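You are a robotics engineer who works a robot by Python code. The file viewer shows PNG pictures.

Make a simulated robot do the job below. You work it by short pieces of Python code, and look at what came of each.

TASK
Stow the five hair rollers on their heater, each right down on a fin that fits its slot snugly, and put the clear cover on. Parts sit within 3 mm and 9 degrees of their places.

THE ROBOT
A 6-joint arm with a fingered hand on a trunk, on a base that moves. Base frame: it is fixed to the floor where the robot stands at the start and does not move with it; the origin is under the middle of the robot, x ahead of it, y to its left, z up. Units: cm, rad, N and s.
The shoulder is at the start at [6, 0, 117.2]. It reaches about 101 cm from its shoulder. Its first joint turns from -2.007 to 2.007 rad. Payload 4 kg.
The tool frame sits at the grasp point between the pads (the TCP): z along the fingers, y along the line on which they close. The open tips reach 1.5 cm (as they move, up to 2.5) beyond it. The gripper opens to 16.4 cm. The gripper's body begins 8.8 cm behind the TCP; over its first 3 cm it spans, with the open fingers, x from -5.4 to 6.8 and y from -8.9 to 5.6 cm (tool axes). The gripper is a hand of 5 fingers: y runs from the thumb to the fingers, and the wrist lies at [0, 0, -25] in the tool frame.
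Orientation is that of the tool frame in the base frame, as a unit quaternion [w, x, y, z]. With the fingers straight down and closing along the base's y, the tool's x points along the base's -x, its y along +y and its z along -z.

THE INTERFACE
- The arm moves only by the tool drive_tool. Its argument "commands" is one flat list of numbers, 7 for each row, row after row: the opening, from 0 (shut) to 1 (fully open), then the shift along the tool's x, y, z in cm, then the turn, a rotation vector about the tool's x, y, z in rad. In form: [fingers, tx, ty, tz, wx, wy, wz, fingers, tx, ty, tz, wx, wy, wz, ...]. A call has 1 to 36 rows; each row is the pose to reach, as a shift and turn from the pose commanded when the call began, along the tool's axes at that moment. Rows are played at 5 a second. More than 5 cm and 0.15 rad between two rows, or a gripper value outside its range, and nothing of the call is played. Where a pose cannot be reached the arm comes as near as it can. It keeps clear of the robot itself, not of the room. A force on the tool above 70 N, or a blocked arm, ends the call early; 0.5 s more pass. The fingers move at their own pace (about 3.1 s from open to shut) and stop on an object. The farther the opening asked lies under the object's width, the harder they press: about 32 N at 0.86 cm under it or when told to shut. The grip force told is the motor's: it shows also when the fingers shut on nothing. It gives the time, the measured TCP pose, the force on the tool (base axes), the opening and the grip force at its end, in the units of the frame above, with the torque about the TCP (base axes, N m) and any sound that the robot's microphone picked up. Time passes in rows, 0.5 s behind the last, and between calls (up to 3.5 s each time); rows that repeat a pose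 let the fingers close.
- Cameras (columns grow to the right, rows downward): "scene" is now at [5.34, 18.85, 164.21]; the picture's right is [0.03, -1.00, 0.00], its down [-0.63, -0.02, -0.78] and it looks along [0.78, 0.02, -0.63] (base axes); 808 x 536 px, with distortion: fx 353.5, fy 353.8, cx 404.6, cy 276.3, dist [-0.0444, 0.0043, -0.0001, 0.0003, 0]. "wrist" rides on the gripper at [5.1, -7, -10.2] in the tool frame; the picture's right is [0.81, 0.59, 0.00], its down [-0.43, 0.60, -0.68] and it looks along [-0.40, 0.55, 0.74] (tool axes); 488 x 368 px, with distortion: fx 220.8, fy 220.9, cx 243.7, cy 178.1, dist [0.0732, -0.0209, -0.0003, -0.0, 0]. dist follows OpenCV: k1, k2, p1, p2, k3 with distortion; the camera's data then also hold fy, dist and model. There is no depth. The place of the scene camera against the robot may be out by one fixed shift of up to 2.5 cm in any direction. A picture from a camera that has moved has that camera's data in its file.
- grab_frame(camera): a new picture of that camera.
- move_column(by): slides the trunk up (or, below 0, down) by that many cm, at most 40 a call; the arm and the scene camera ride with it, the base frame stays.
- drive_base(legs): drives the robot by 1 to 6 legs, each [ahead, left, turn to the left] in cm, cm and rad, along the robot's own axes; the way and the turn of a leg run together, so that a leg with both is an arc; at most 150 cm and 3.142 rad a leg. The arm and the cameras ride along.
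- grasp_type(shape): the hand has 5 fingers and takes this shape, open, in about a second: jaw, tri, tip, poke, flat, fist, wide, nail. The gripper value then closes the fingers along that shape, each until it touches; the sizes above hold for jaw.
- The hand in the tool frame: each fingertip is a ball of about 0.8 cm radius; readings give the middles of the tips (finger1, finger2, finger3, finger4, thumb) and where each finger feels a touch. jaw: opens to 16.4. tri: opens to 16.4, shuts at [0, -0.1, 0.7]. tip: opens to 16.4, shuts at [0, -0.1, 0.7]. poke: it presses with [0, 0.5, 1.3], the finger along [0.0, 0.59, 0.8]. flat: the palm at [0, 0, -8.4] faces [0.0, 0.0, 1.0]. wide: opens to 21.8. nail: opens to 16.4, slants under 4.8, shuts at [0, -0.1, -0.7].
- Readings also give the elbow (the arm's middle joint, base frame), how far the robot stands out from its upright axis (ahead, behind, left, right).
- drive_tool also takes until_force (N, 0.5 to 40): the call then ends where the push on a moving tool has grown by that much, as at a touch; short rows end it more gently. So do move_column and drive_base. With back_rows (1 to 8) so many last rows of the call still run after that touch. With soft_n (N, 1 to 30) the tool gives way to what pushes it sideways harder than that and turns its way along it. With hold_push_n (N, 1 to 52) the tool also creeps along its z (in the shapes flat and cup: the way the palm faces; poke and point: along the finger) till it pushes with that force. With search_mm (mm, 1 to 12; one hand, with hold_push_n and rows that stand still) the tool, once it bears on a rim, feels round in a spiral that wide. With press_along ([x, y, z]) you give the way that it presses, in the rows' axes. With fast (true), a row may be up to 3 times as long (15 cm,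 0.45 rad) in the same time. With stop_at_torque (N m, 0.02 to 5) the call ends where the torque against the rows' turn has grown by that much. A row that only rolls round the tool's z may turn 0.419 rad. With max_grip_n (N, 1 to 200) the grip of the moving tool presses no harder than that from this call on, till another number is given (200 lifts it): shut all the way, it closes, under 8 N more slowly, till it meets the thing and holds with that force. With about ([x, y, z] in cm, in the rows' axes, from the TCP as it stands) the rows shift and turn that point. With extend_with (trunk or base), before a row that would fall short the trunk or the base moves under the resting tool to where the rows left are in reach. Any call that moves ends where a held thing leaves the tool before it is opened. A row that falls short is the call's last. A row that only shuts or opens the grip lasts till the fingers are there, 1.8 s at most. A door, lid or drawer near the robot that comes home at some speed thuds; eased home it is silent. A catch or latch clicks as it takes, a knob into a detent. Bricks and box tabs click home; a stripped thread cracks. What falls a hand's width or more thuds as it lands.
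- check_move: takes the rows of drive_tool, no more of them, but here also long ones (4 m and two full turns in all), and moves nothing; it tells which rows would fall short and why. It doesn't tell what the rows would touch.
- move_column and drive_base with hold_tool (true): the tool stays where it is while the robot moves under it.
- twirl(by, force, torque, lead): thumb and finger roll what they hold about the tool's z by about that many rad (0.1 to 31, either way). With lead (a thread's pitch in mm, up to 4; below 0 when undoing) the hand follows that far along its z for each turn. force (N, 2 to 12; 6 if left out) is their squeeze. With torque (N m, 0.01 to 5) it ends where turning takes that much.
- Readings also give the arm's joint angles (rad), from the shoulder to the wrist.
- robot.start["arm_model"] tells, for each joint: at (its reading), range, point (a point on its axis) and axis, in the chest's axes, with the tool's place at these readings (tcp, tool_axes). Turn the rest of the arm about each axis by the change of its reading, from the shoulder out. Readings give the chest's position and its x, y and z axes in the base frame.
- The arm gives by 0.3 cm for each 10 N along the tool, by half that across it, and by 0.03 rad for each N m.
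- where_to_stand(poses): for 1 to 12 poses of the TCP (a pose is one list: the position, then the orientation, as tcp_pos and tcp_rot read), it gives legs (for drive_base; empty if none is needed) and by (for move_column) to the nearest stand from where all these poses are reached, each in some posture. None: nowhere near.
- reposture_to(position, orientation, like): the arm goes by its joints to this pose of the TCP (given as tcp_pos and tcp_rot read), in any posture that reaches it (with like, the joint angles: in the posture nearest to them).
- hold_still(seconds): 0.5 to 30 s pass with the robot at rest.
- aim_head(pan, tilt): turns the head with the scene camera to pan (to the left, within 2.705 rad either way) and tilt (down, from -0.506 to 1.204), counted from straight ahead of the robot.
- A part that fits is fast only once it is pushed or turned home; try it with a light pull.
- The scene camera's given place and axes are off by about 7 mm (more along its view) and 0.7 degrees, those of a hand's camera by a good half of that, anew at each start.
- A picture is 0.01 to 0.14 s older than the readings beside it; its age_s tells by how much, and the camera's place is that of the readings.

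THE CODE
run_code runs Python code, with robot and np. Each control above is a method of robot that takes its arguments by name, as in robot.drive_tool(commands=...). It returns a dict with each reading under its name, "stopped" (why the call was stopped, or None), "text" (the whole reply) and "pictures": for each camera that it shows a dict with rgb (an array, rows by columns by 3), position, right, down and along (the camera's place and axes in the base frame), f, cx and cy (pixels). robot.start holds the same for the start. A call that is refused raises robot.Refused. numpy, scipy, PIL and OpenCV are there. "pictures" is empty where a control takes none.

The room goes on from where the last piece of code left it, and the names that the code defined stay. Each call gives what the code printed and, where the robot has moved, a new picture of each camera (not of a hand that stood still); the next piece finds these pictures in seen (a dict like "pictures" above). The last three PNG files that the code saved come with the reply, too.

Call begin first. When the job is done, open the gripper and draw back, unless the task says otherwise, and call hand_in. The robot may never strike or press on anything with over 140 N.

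Request:
begin()

```text
The code runs in /workdir/runs/start0.
clock: 0.0
tcp_pos: [47.64, -20.37, 100.02]
tcp_rot: [0.0, 0.0, 1.0, 0.0]
ft_force: [0.5, -0.2, 0.6]
ft_torque: [0.01, 0.01, 0.0]
finger_gap: 16.41
finger_force: 0.0
shape: jaw
fingertips: [[8.45, -2.76, 0.77], [5.32, 7.26, 0.68], [-5.35, 7.31, 0.75], [-8.45, -2.81, 0.69], [0.02, -9.02, 0.64]]
joint angles: [0.456, 0.298, 0.0, 2.021, 0.0, 0.822, -2.026]
elbow: [18.55, -6.3, 150.17]
trunk travel left (down, up): [-70.0, 29.0]
robot x, y, heading: [-0.04, -0.2, 0.0]
stands out: [57.4, 30.8, 30.8, 30.8]
chest position: [0.16, 0.08, 117.18]
chest axes: [[1.0, 0.0, -0.0011], [0.0, 1.0, -0.0002], [0.0011, 0.0002, 1.0]]
head pan, tilt: [0.026, 0.677]
at 0 s; pictures: scene, wrist
```

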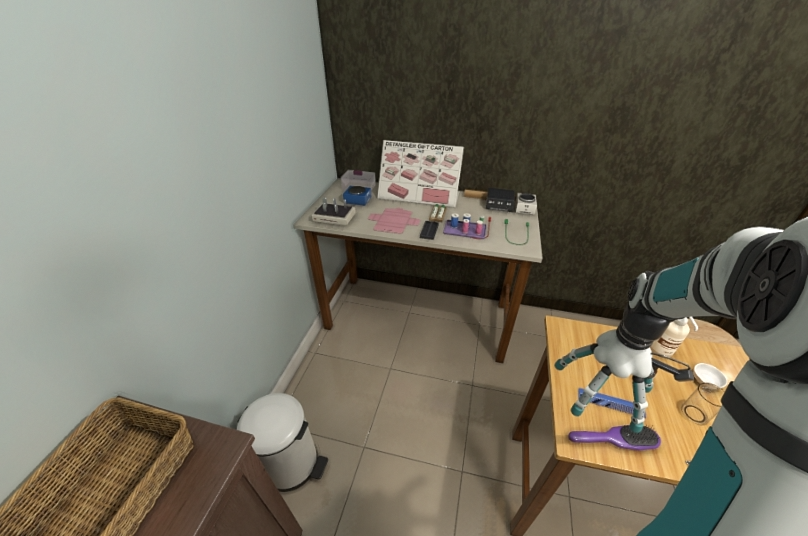

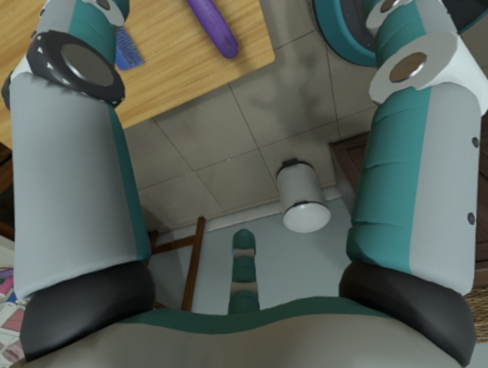

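```python
import numpy as np, cv2, json
from PIL import Image
s=robot.start
print(s.keys())
print(s['arm_model'])
for k,v in s['pictures'].items():
    print(k,{a:b for a,b in v.items() if a!='rgb'})
im=s['pictures']['scene']['rgb']
Image.fromarray(im[120:280,280:560]).resize((1400,800),Image.BICUBIC).save('z.png')
```

```text
dict_keys(['stopped', 'text', 'clock', 'tcp_pos', 'tcp_rot', 'ft_force', 'ft_torque', 'finger_gap', 'finger_force', 'shape', 'fingertips', 'joint angles', 'elbow', 'trunk travel left (down, up)', 'robot x, y, heading', 'stands out', 'chest position', 'chest axes', 'head pan, tilt', 'pictures', 'arm_model'])
{'at': [0.45571, 0.2981, 0.0, 2.02092, -0.00017, 0.82257, -2.0265], 'range': [[-1.95477, 1.95477], [-0.31416, 2.70526], [0.0, 0.0], [0.03491, 2.56563], [-2.86234, 2.86234], [-1.41372, 1.41372], [-3.00197, 3.00197]], 'point': [[5.88, -0.02, -9.96], [5.87, -0.02, 0.04], [8.65, -1.39, 10.16], [18.48, -6.22, 32.63], [29.38, -11.56, 26.69], [47.49, -20.42, 8.01], [47.5, -20.42, 1.01]], 'axis': [[0.0011, 0.0002, -1.0], [0.4401, 0.8979, 0.0006], [0.0, 0.0, 0.0], [0.4401, 0.8979, 0.0006], [0.6589, -0.3224, -0.6797], [0.44, 0.898, 0.0005], [0.0011, 0.0001, -1.0]], 'slides': [False, False, False, False, False, False, False], 'tcp': [47.52, -20.42, -16.99], 'tool_axes': [[-1.0, -0.0001, -0.0011], [-0.0001, 1.0, 0.0001], [0.0011, 0.0001, -1.0]]}
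scene {'position': array([  5.34,  18.85, 164.21]), 'right': array([ 2.530e-02, -9.997e-01,  1.000e-04]), 'down': array([-0.6277, -0.016 , -0.7783]), 'along': array([ 0.7781,  0.0196, -0.6279]), 'f': 353.5, 'cx': 404.6, 'cy': 276.3, 'fy': 353.8, 'dist': array([-0.0444,  0.0043, -0.0001,  0.0003,  0.    ]), 'model': 'radial', 'age_s': 0.111}
wrist {'position': array([ 42.71, -27.5 , 110.21]), 'right': array([-0.8093,  0.5875,  0.0026]), 'down': array([0.4341, 0.595 , 0.6765]), 'along': array([ 0.3958,  0.5485, -0.7365]), 'f': 220.8, 'cx': 243.7, 'cy': 178.1, 'fy': 220.9, 'dist': array([ 0.0732, -0.0209, -0.0003, -0.    ,  0.    ]), 'model': 'radial', 'age_s': 0.086}
at 0 s; pictures: z.png
```

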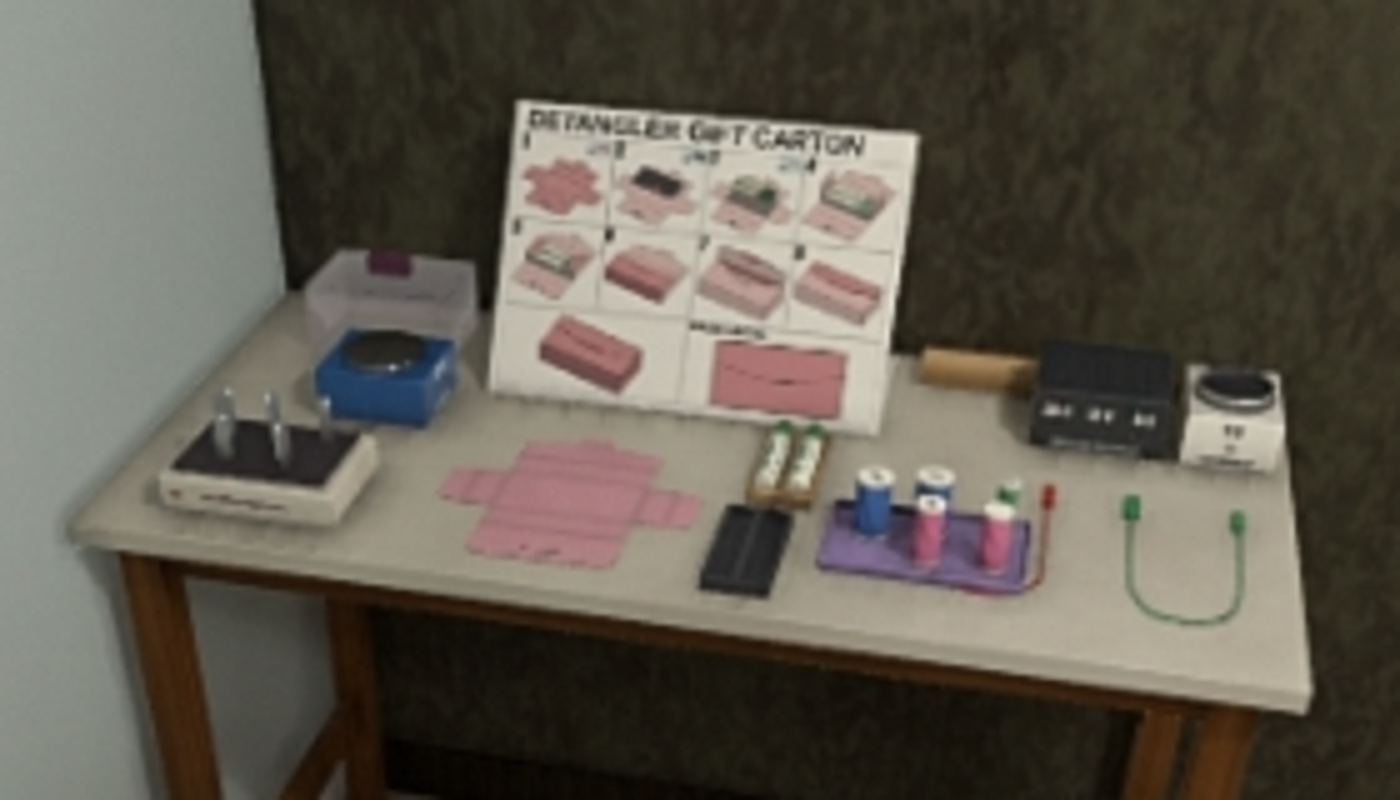

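```python
from scipy.spatial.transform import Rotation as Rot
def Kd(p):
    return np.array([[p['f'],0,p['cx']],[0,p.get('fy',p['f']),p['cy']],[0,0,1.]]), np.array(p['dist'],float)
def Rc(p): return np.array([p['right'],p['down'],p['along']],float).T
def ray(p,u,v):
    K,d=Kd(p)
    x=cv2.undistortPointsIter(np.array([[[u,v]]],float),K,d,None,None,(cv2.TERM_CRITERIA_COUNT|cv2.TERM_CRITERIA_EPS,50,1e-9))[0,0]
    r=Rc(p)@np.array([x[0],x[1],1]); return np.array(p['position'],float), r/np.linalg.norm(r)
def onz(p,u,v,z):
    o,r=ray(p,u,v); return o+r*(z-o[2])/r[2]
def proj(p,P):
    K,d=Kd(p); P=np.atleast_2d(np.array(P,float))
    c=(P-np.array(p['position']))@Rc(p)
    return cv2.projectPoints(c,np.zeros(3),np.zeros(3),K,d)[0][:,0]
def tri(obs):
    A=np.zeros((3,3));b=np.zeros(3)
    for p,u,v in obs:
        o,r=ray(p,u,v);M=np.eye(3)-np.outer(r,r);A+=M;b+=M@o
    X=np.linalg.solve(A,b)
    return X,[np.round(proj(p,X)[0]-[u,v],1) for p,u,v in obs]
np.set_printoptions(precision=2,suppress=True,linewidth=150)
p=s['pictures']['scene']
for n,(u,v) in dict(legFL=(328,329),legFR=(500,362),legBL=(354,283),legBR=(501,306),wall1=(320,330),wall2=(285,385),bin=(295,485),pedal=(322,470),t2leg=(517,440),t2leg2=(517,534),cab=(302,535)).items():
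    print(n,onz(p,u,v,0))
for z in (70,75,80):
  print(z)
  for n,(u,v) in dict(FL=(294,226),FR=(542,259),BR=(536,194),BL=(338,178),t2a=(546,316),t2b=(556,457),cab=(254,436),cab2=(118,396)).items():
    print(n,onz(p,u,v,z))
```

```text
legFL [155.11  70.6    0.  ]
legFR [132.3  -32.49   0.  ]
legBL [200.19  60.38   0.  ]
legBR [178.71 -41.6    0.  ]
wall1 [154.13  75.46   0.  ]
wall2 [113.9   86.13   0.  ]
bin [64.09 67.73  0.  ]
pedal [70.79 57.26  0.  ]
t2leg [ 86.65 -32.43   0.  ]
t2leg2 [ 48.2  -24.42   0.  ]
cab [45.75 60.29  0.  ]
70
FL [162.12  80.19  70.  ]
FR [136.19 -40.39  70.  ]
BR [203.1  -55.46  70.  ]
BL [223.    67.82  70.  ]
t2a [ 99.74 -31.82  70.  ]
t2b [ 47.48 -19.92  70.  ]
cab [51.11 61.47 70.  ]
cab2 [ 61.49 108.13  70.  ]
75
FL [153.8   76.93  75.  ]
FR [129.25 -37.24  75.  ]
BR [192.6  -51.52  75.  ]
BL [211.44  65.22  75.  ]
t2a [ 94.73 -29.13  75.  ]
t2b [ 45.24 -17.86  75.  ]
cab [48.68 59.21 75.  ]
cab2 [ 58.51 103.39  75.  ]
80
FL [145.48  73.68  80.  ]
FR [122.3 -34.1  80. ]
BR [182.11 -47.58  80.  ]
BL [199.89  62.62  80.  ]
t2a [ 89.72 -26.44  80.  ]
t2b [ 43.01 -15.81  80.  ]
cab [46.25 56.94 80.  ]
cab2 [55.53 98.65 80.  ]
at 0 s; pictures: none, as the robot has not moved
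```

```python
ims=[]
for pan,tilt in [(0,1.2),(1.2,1.1),(2.4,1.1)]:
    robot.aim_head(pan=pan,tilt=tilt)
    r=robot.grab_frame(camera='scene')
    ims.append(r['pictures']['scene'])
for i,p in enumerate(ims): Image.fromarray(p['rgb']).save(f'l{i}.png')
robot.aim_head(pan=0,tilt=0.8)
```

```text
at 8 s; pictures: scene, wrist, l0.png, l1.png, l2.png
```

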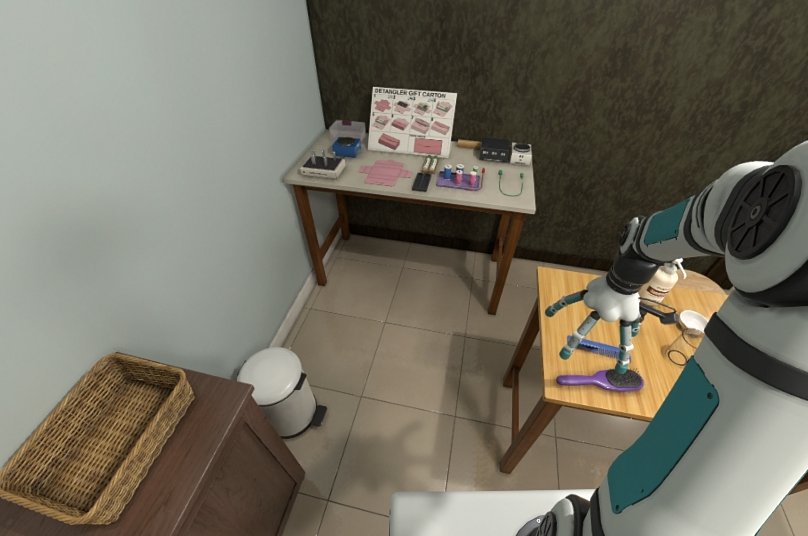

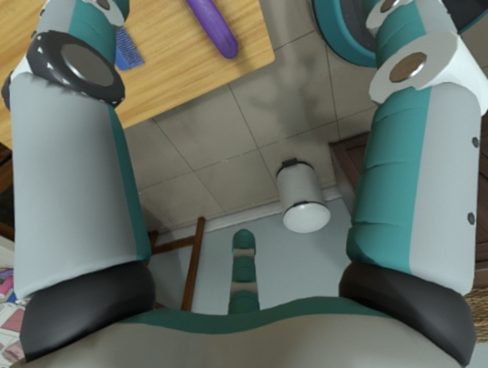

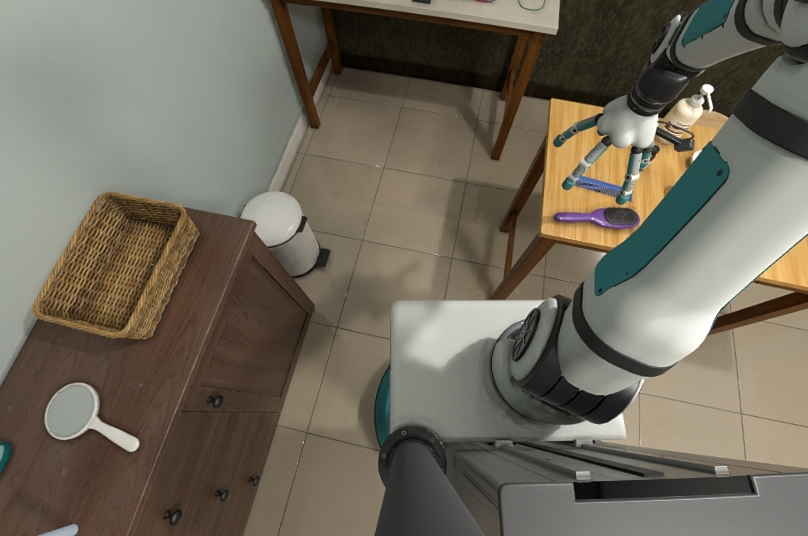

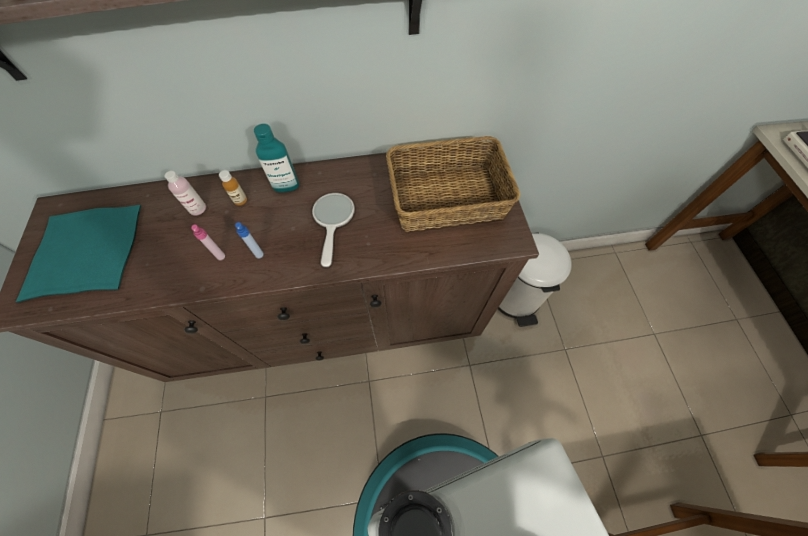

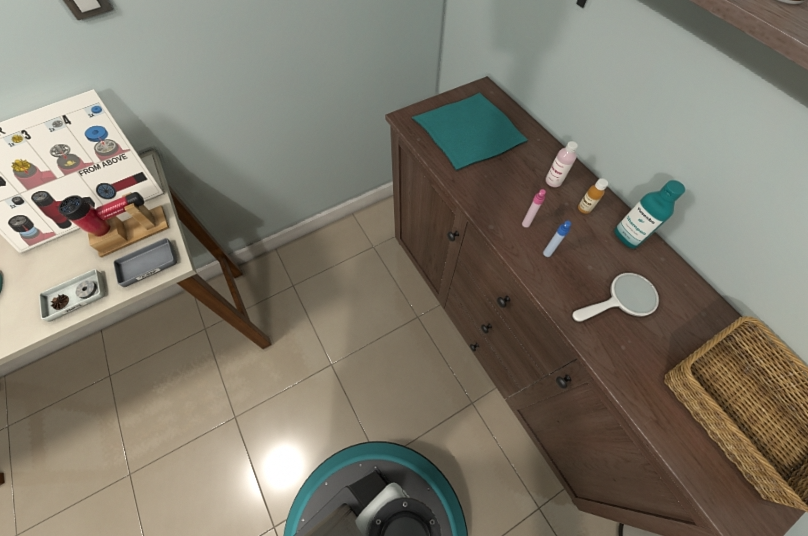

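```python
def room(P,h=-0.21): 
    return np.array([P[0]*np.cos(h)+P[1]*np.sin(h),-P[0]*np.sin(h)+P[1]*np.cos(h),P[2]])
p=ims[0]
for n,(u,v) in dict(pedal=(329,252),pedal2=(323,268),cab=(314,311),cab2=(247,535),t2leg=(494,299),t2leg2=(503,232),FR=(496,159),FL=(316,128)).items():
    print(n,room(onz(p,u,v,0)))
def show(r,keys=('stopped','tcp_pos','tcp_rot','ft_force','ft_torque','finger_gap','finger_force')):
    print({k:(r[k] if not isinstance(r[k],np.ndarray) else list(np.round(r[k],3))) for k in keys})
r=robot.move_column(by=8)
r=robot.drive_base(legs=[[0,0,-0.21],[0,29,0]])
print(r['text'])
robot.aim_head(pan=0,tilt=1.0)
```

```text
pedal [62.26 70.61  0.  ]
pedal2 [53.37 71.06  0.  ]
cab [31.61 68.93  0.  ]
cab2 [-60.11  68.54   0.  ]
t2leg [ 54.89 -12.66   0.  ]
t2leg2 [ 91.47 -12.99   0.  ]
FR [136.76  -4.34   0.  ]
FL [137.48 101.01   0.  ]
clock: 12.3
tcp_pos: [48.65, -0.72, 108.0]
tcp_rot: [-0.001, 0.103, 0.995, 0.0]
ft_force: [1.6, 0.3, 0.5]
ft_torque: [0.01, -0.01, -0.02]
finger_gap: 16.41
finger_force: 0.0
shape: jaw
fingertips: [[8.45, -2.76, 0.77], [5.32, 7.26, 0.68], [-5.35, 7.31, 0.75], [-8.45, -2.81, 0.69], [0.02, -9.02, 0.64]]
joint angles: [0.456, 0.298, 0.0, 2.021, -0.002, 0.824, -2.025]
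elbow: [23.14, 19.44, 157.71]
trunk travel left (down, up): [-78.0, 21.0]
robot x, y, heading: [6.16, 28.82, -0.206]
stands out: [57.4, 32.0, 32.0, 32.0]
chest position: [6.14, 29.13, 125.13]
chest axes: [[0.9786, -0.2059, -0.0011], [0.2059, 0.9786, -0.0004], [0.0012, 0.0002, 1.0]]
head pan, tilt: [0.002, 0.798]
at 13 s; pictures: scene, wrist
```

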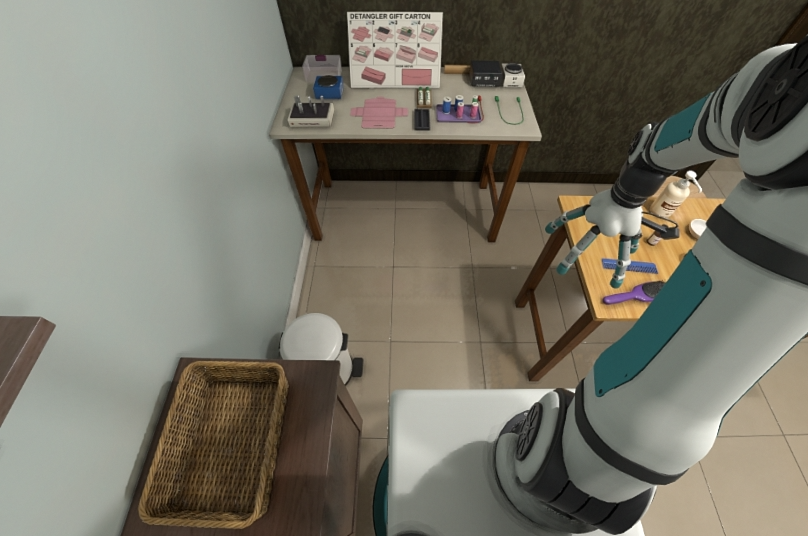

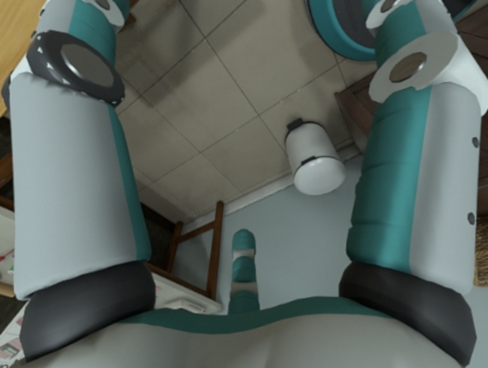

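```python
r=robot.drive_base(legs=[[88,0,0]])
print(r['text'])
robot.aim_head(pan=0,tilt=1.0)
```

```text
clock: 19.5
tcp_pos: [138.06, -20.15, 108.06]
tcp_rot: [-0.001, 0.107, 0.994, 0.0]
ft_force: [-0.1, 0.2, -0.1]
ft_torque: [-0.03, 0.03, -0.02]
finger_gap: 16.41
finger_force: 0.0
shape: jaw
fingertips: [[8.45, -2.76, 0.77], [5.32, 7.26, 0.68], [-5.35, 7.31, 0.75], [-8.45, -2.81, 0.69], [0.02, -9.02, 0.64]]
joint angles: [0.456, 0.295, 0.0, 2.023, 0.0, 0.824, -2.026]
elbow: [112.75, 0.13, 157.63]
trunk travel left (down, up): [-78.0, 21.0]
robot x, y, heading: [95.58, 9.99, -0.216]
stands out: [57.3, 35.0, 32.0, 32.0]
chest position: [95.86, 9.9, 125.14]
chest axes: [[0.9769, -0.2136, -0.0008], [0.2136, 0.9769, -0.0002], [0.0008, 0.0, 1.0]]
head pan, tilt: [0.002, 1.0]
at 21 s; pictures: scene, wrist
```

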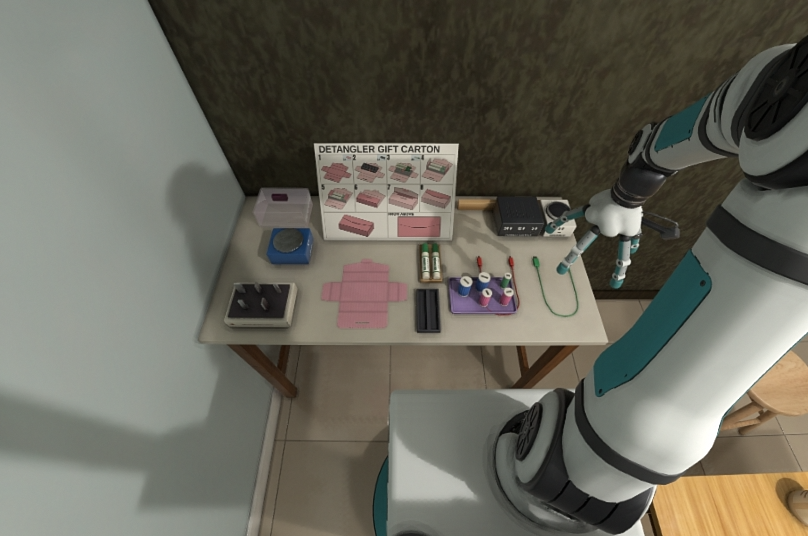

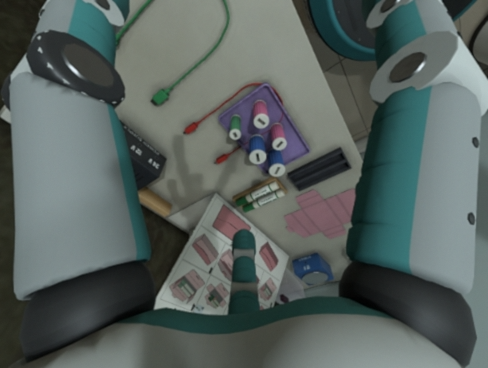

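```python
pA=seen['scene']; wA=seen['wrist']
r=robot.drive_base(legs=[[4,0,0],[0,24,0]])
print(r['text'])
def crop(p,u0,v0,u1,v1,sc,name,grid=None,gamma=1.0):
    im=p['rgb'][v0:v1,u0:u1]
    if gamma!=1: im=(255*(im/255.)**gamma).astype(np.uint8)
    im=cv2.resize(im,None,fx=sc,fy=sc,interpolation=cv2.INTER_CUBIC)
    if grid:
        for u in range((u0//grid+1)*grid,u1,grid):
            x=int((u-u0+.5)*sc); cv2.line(im,(x,0),(x,8),(255,255,0),1); cv2.putText(im,str(u),(x-12,20),0,0.4,(255,255,0),1)
        for v in range((v0//grid+1)*grid,v1,grid):
            y=int((v-v0+.5)*sc); cv2.line(im,(0,y),(8,y),(255,255,0),1); cv2.putText(im,str(v),(10,y+4),0,0.4,(255,255,0),1)
    if name: Image.fromarray(im).save(name)
    return im
crop(pA,200,170,340,340,6,'a.png',10)
crop(pA,430,240,540,330,9,'b.png',10)
```

```text
clock: 23.3
tcp_pos: [147.33, 3.16, 108.12]
tcp_rot: [-0.001, 0.105, 0.994, 0.0]
ft_force: [0.4, -0.3, 0.4]
ft_torque: [0.01, -0.02, 0.0]
finger_gap: 16.41
finger_force: 0.1
shape: jaw
fingertips: [[8.45, -2.76, 0.77], [5.32, 7.26, 0.68], [-5.35, 7.31, 0.75], [-8.45, -2.81, 0.69], [0.02, -9.02, 0.64]]
joint angles: [0.456, 0.298, 0.0, 2.021, -0.002, 0.824, -2.025]
elbow: [121.61, 23.2, 157.63]
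trunk travel left (down, up): [-78.0, 21.0]
robot x, y, heading: [104.59, 33.09, -0.212]
stands out: [57.4, 32.9, 30.8, 30.8]
chest position: [105.01, 33.2, 125.2]
chest axes: [[0.9776, -0.2106, -0.0011], [0.2106, 0.9776, -0.0004], [0.0012, 0.0002, 1.0]]
head pan, tilt: [0.002, 1.0]
at 23 s; pictures: scene, wrist, a.png, b.png
```

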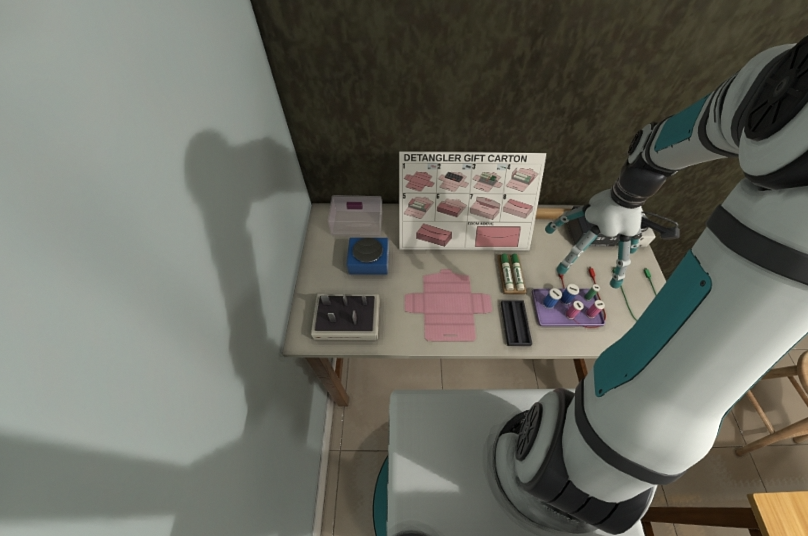

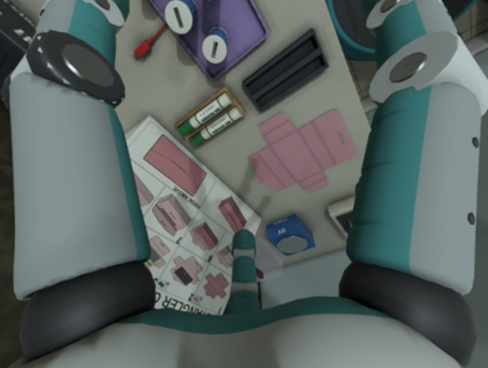

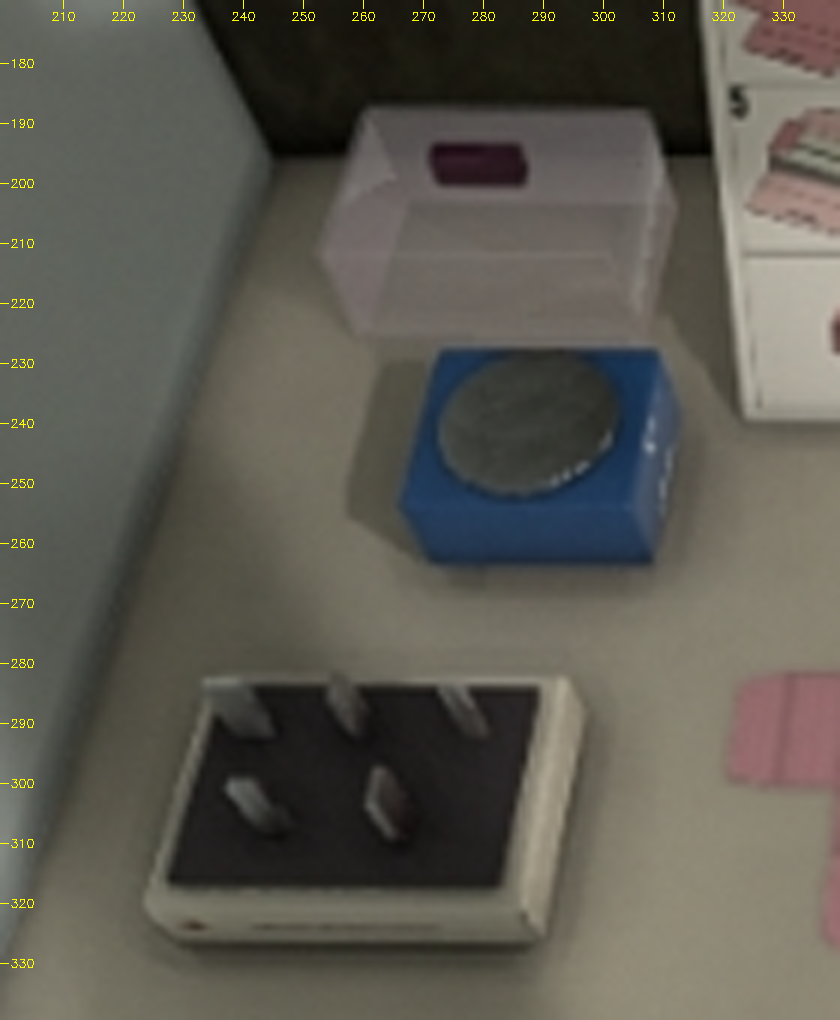

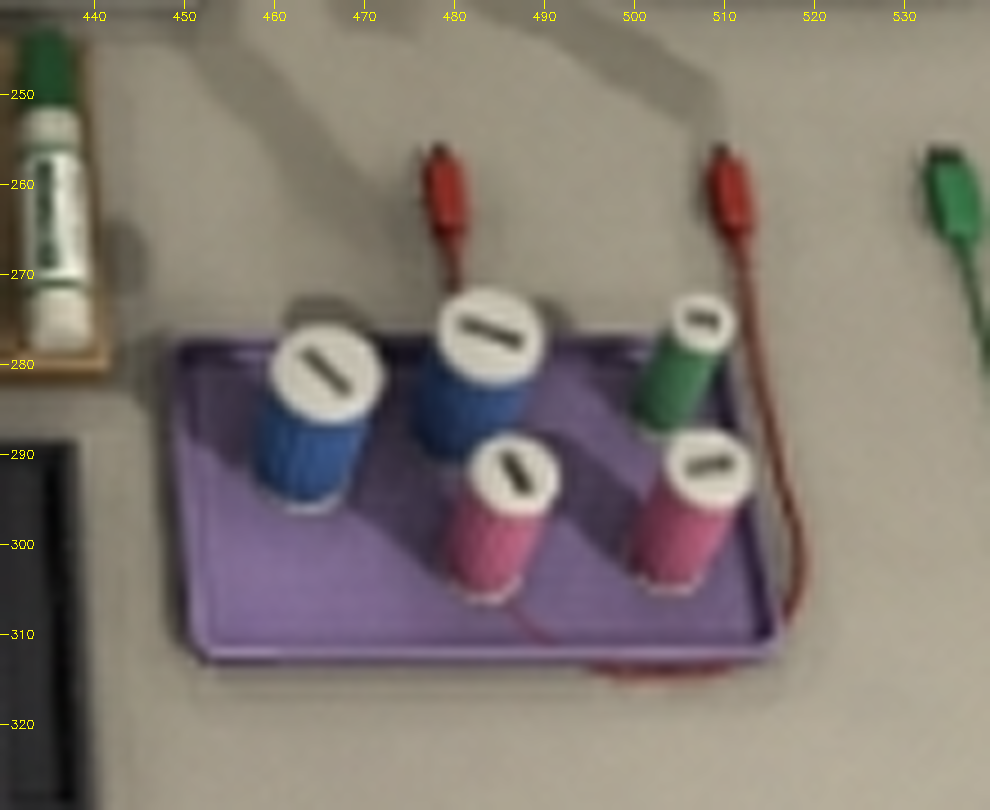

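```python
H=-0.212
RW=Rot.from_euler('z',H).as_matrix()   # room->base
def W(p):
    q=dict(p)
    for k in ('position','right','down','along'): q[k]=RW.T@np.array(p[k],float)
    return q
last={}
def upd(r):
    last['r']=r
    q=r['tcp_rot']
    last['p']=RW.T@np.array(r['tcp_pos'],float)
    last['R']=RW.T@Rot.from_quat([q[1],q[2],q[3],q[0]]).as_matrix()
    last['F']=RW.T@np.array(r['ft_force'],float)
    return r
upd(r)
def Rdown(yaw):
    # yaw=0: tool x -> -a, y -> +l, z down ; yaw about the vertical (ccw from above), degrees
    return Rot.from_euler('z',yaw,degrees=True).as_matrix()@np.diag([-1.,1,-1])
def yaw_of(R): return np.degrees(np.arctan2(-R[0,1],R[1,1]))
def st(r=None):
    r=r or last['r']
    print('stop',r['stopped'],'| p',last['p'],'yaw %.1f'%yaw_of(last['R']),'z',np.round(last['R'][:,2],3).tolist(),'F',last['F'],'gap',r['finger_gap'],'gf',r['finger_force'],'J',np.array(r['joint angles']))
G={'g':1.0}
def rows_to(p,R,g,step=4.0,rstep=0.13,p0=None,R0=None):
    p0=last['p'] if p0 is None else p0; R0=last['R'] if R0 is None else R0
    d=R0.T@(np.array(p,float)-p0); w=Rot.from_matrix(R0.T@R).as_rotvec()
    n=max(1,int(np.ceil(max(np.linalg.norm(d)/step,np.linalg.norm(w)/rstep))))
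    return [[g,*(d*i/n),*(w*i/n)] for i in range(1,n+1)]
def flat(rows): return [float(x) for r in rows for x in r]
def goto(p=None,R=None,g=None,step=4.0,rstep=0.13,hold=1,quiet=False,**kw):
    p=last['p'].copy() if p is None else np.array(p,float); R=last['R'].copy() if R is None else R
    if g is not None: G['g']=g
    while True:
        rows=rows_to(p,R,G['g'],step,rstep)
        more=len(rows)>36-hold
        rows=rows[:30] if more else rows+[rows[-1]]*hold
        r=upd(robot.drive_tool(commands=flat(rows),**kw))
        if not more or r['stopped']: break
    if not quiet: st()
    return r
def check(p,R):
    rows=rows_to(p,R,G['g'],8,0.25)
    return robot.check_move(commands=flat(rows))['text']
def grab(c):
    r=robot.grab_frame(camera=c); return W(r['pictures'][c])
pB=W(seen['scene']); pA_=W(pA)
print(last['p'],yaw_of(last['R']), RW.T@np.array(r['chest position']))
crop(pB,300,185,400,350,6,'a.png',10)
crop(pB,520,260,620,340,9,'b.png',10)
```

```text
[143.37  34.09 108.12] 0.08669962261223198 [ 95.67  54.55 125.2 ]
at 23 s; pictures: a.png, b.png
```

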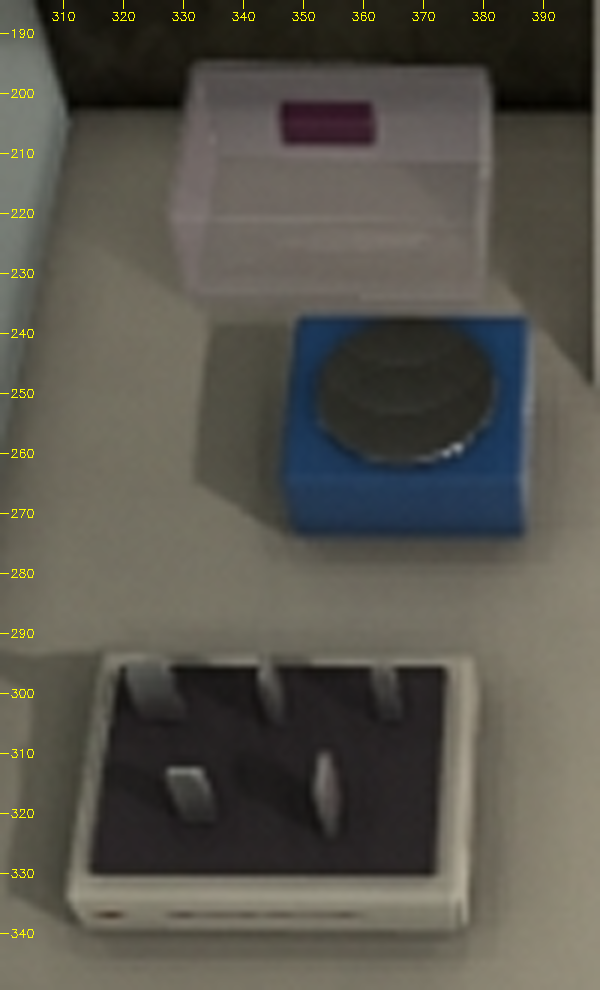

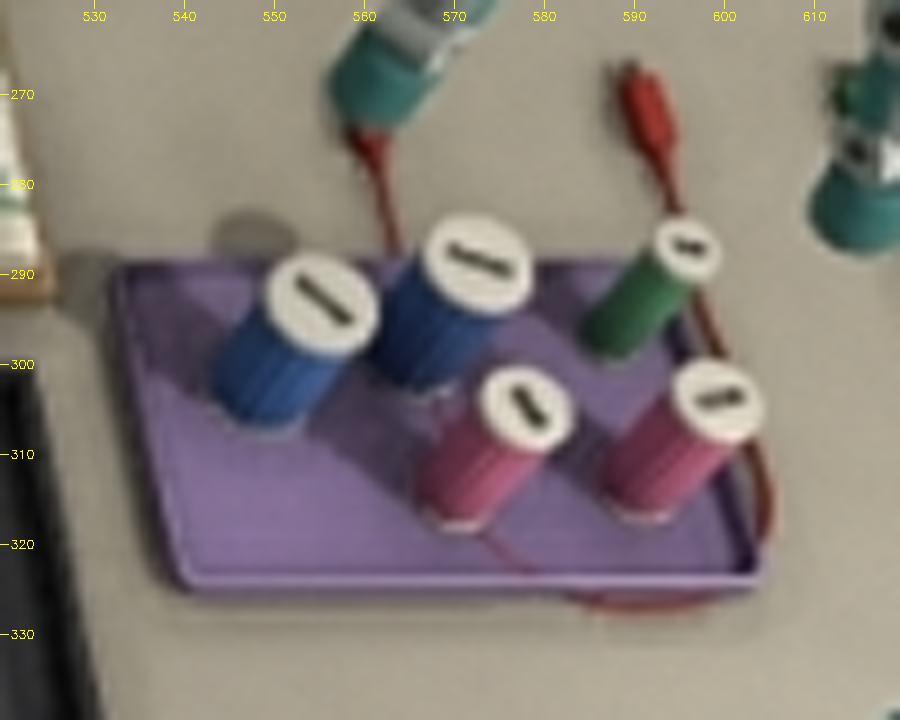

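```python
def c(u0,v0,sc,x,y): return (u0+x/sc-.5, v0+y/sc-.5)
for n,a,b in [('B1',(327,372),(322,302)),('B2',(490,333),(479,263)),('G',(702,320),(687,247)),('P1',(515,473),(527,408)),('P2',(709,466),(719,399))]:
    print(n,tri([(pA_,*c(430,240,9,*a)),(pB,*c(520,260,9,*b))]))
for n,a,b in [('plateFL',(168,884),(90,873)),('plateFR',(500,884),(437,873)),('plateBR',(541,686),(447,667)),('botFR',(541,940),(465,927)),('fin',(240,783),(186,771)),('knob',(478,165),(327,122)),('covFR',(652,340),(488,300)),('covTBR',(648,108),(488,67)),('covTBL',(365,107),(192,62)),('blueTFL',(400,503),(283,473))]:
    print(n,tri([(pA_,*c(200,170,6,*a)),(pB,*c(300,185,6,*b))]))
print(tri([(pA_,198.5,342),(pB,283,354)]))
for shp in ('tip','tri'):
    r=upd(robot.grasp_type(shape=shp)); print(shp,r['fingertips'],r['finger_gap'])
    for g in (0.4,0.2):
        r=upd(robot.drive_tool(commands=flat([[g,0,0,0,0,0,0]]*6))); print(g,r['fingertips'],r['finger_gap'])
    Image.fromarray(grab('wrist')['rgb']).resize((976,736),Image.BICUBIC).save(shp+'.png')
G['g']=0.2
```

```text
B1 (array([147.53,  30.94,  83.89]), [array([-0. ,  0.1]), array([ 0., -0.])])
B2 (array([148.95,  25.61,  83.9 ]), [array([-0. ,  0.1]), array([ 0. , -0.1])])
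G (array([149.58,  18.67,  83.74]), [array([ 0., -0.]), array([0. , 0.1])])
P1 (array([143.76,  25.49,  84.01]), [array([-0. ,  0.1]), array([ 0. , -0.1])])
P2 (array([144.04,  19.4 ,  83.98]), [array([0., 0.]), array([0., 0.])])
plateFL (array([137.27,  97.18,  81.83]), [array([0., 0.]), array([ 0., -0.])])
plateFR (array([137.23,  81.66,  82.03]), [array([ 0., -0.]), array([-0.,  0.])])
plateBR (array([147.99,  81.74,  81.63]), [array([-0. ,  0.1]), array([ 0. , -0.1])])
botFR (array([136.19,  80.62,  78.3 ]), [array([ 0. , -0.1]), array([-0. ,  0.1])])
fin (array([139.53,  92.15,  87.38]), [array([ 0. , -0.1]), array([-0. ,  0.1])])
knob (array([178.43,  89.27,  86.41]), [array([ 0. , -0.2]), array([-0. ,  0.2])])
covFR (array([173.52,  80.99,  77.54]), [array([ 0. , -0.2]), array([-0. ,  0.2])])
covTBR (array([183.59,  80.93,  85.48]), [array([-0. ,  0.1]), array([ 0. , -0.1])])
covTBL (array([184.66,  97.47,  84.79]), [array([0., 0.]), array([-0., -0.])])
blueTFL (array([157.86,  90.16,  83.33]), [array([ 0. , -0.1]), array([-0. ,  0.1])])
(array([132.13, 106.3 ,  76.75]), [array([ 0.2, -0.8]), array([-0.2,  0.8])])
tip [[11.19, -3.66, -1.03], [5.32, 7.26, 0.68], [-5.35, 7.31, 0.75], [-11.28, -3.67, -0.99], [0.02, -9.02, 0.64]] 16.41
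0.4 [[11.32, -3.72, -1.02], [2.45, 3.34, 0.63], [-2.32, 3.37, 0.71], [-11.28, -3.67, -0.99], [0.09, -4.02, 0.67]] 6.57
0.2 [[11.18, -3.61, -0.96], [1.38, 1.96, 0.57], [-1.4, 1.91, 0.66], [-11.29, -3.65, -1.12], [-0.03, -2.38, 0.65]] 3.19
tri [[11.18, -3.61, -0.96], [5.19, 7.18, 0.69], [-5.21, 7.2, 0.68], [-11.29, -3.65, -1.12], [0.03, -8.91, 0.73]] 15.66
0.4 [[11.19, -3.54, -1.0], [2.35, 3.35, 0.62], [-2.4, 3.42, 0.59], [-11.26, -3.59, -1.12], [-0.03, -4.1, 0.58]] 6.71
0.2 [[10.55, -3.41, -0.52], [1.42, 1.96, 0.7], [-1.4, 2.05, 0.71], [-11.18, -3.59, -1.1], [-0.06, -2.45, 0.66]] 3.21
at 37 s; pictures: scene, wrist, tip.png, tri.png
```

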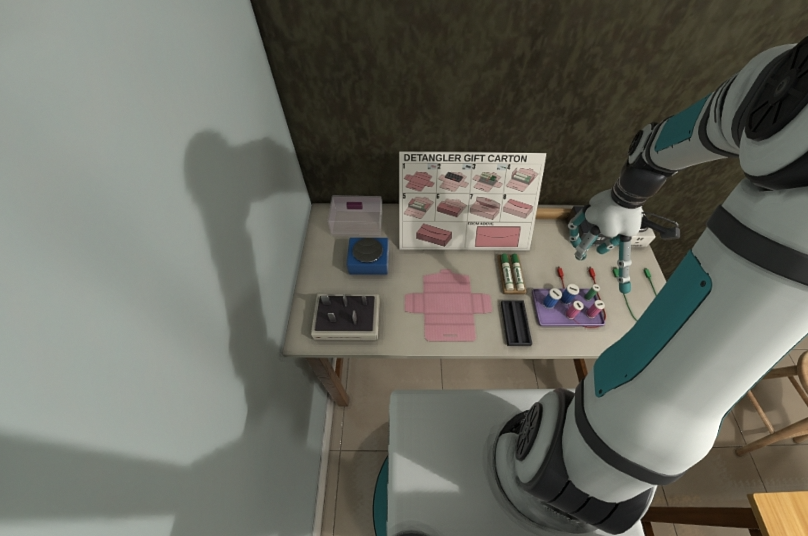

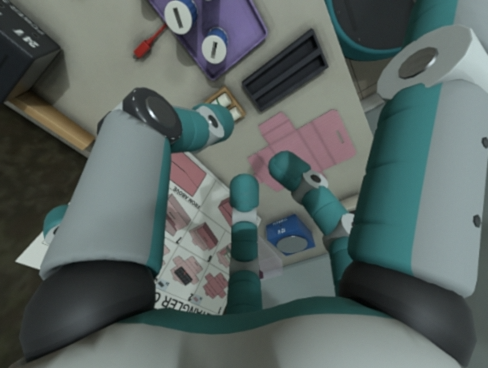

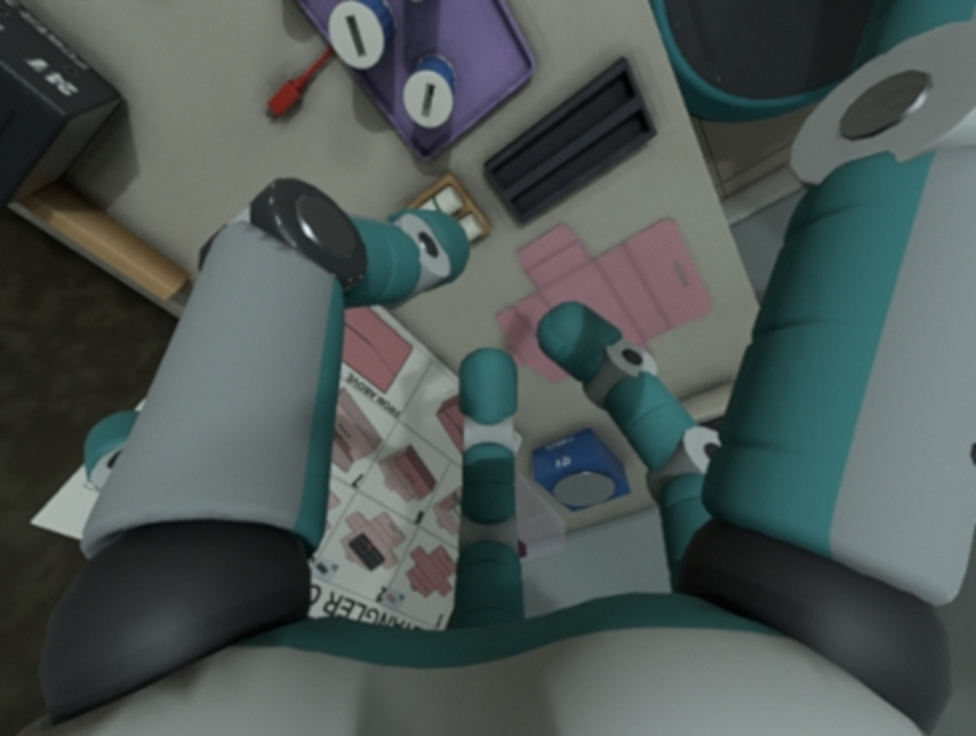

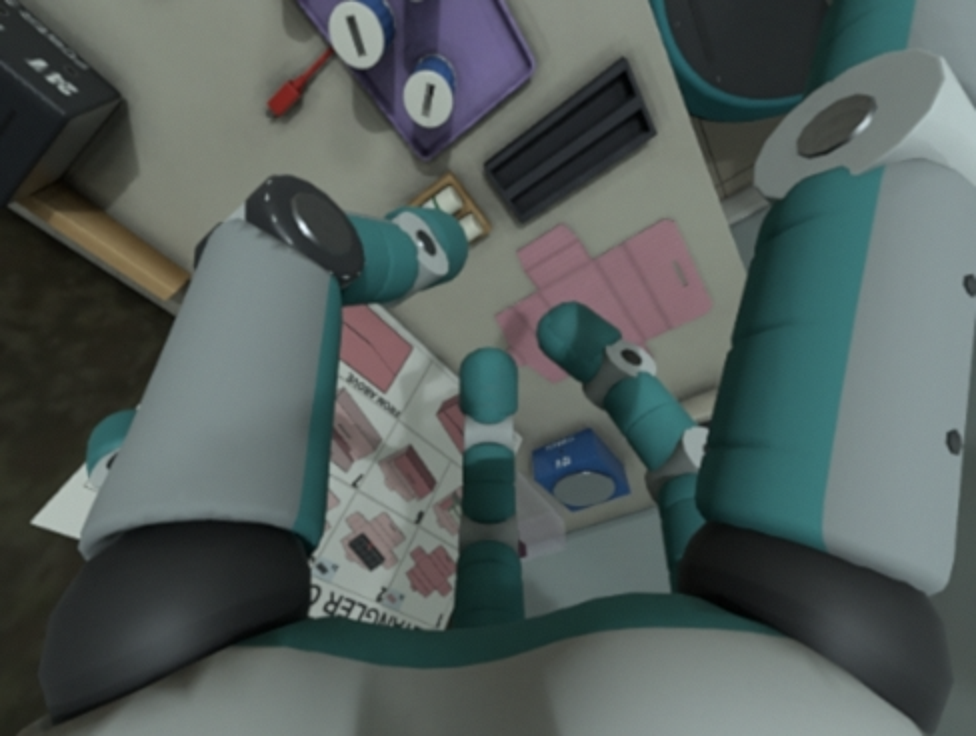

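```python
r=upd(robot.grasp_type(shape='tip')); G['g']=1.0
views=[]
def view(tag):
    r=robot.grab_frame(camera='wrist'); p=W(r['pictures']['wrist'])
    if 'tcp_pos' in r: upd(r)
    p['tp']=last['p'].copy(); p['tR']=last['R'].copy(); p['tag']=tag; p['tips']=last['r'].get('fingertips')
    views.append(p); return p
def big(p,name,sc=2.5):
    Image.fromarray(cv2.resize(p['rgb'],None,fx=sc,fy=sc,interpolation=cv2.INTER_CUBIC)).save(name)
print(check([146,24,95],Rdown(0)))
goto([146,24,100],Rdown(0))
goto([146,24,90],Rdown(0))
p=view('r'); big(p,'a.png')
print(p['tR'].T@(p['position']-p['tp']), p['tR'].T@Rc(p))
print(robot.grab_frame(camera='wrist').keys())
```

```text
every row is in reach
fingertips at the last pose, as now bent (base frame): [[136.2, -8.5, 95.8], [144.1, 0.8, 94.2], [154.3, -1.4, 94.3], [157.9, -13.1, 96.1], [145.8, -16.0, 94.3]]
stop None | p [145.88  23.91  99.79] yaw -0.0 z [-0.002, -0.0, -1.0] F [ 0.2   0.04 -0.4 ] gap 16.31 gf 0.0 J [ 0.6   0.61  0.    1.79  0.    0.75 -2.17]
stop None | p [146.16  24.21  89.95] yaw -0.0 z [-0.002, -0.0, -1.0] F [ 0.13  0.34 -0.8 ] gap 16.31 gf 0.1 J [ 0.59  0.81  0.    1.75  0.    0.58 -2.17]
[  5.11  -6.92 -10.25] [[ 0.81 -0.43 -0.4 ]
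 [ 0.59  0.6   0.55]
 [ 0.   -0.68  0.74]]
dict_keys(['stopped', 'text', 'taken', 'pictures'])
at 41 s; pictures: scene, wrist, a.png
```

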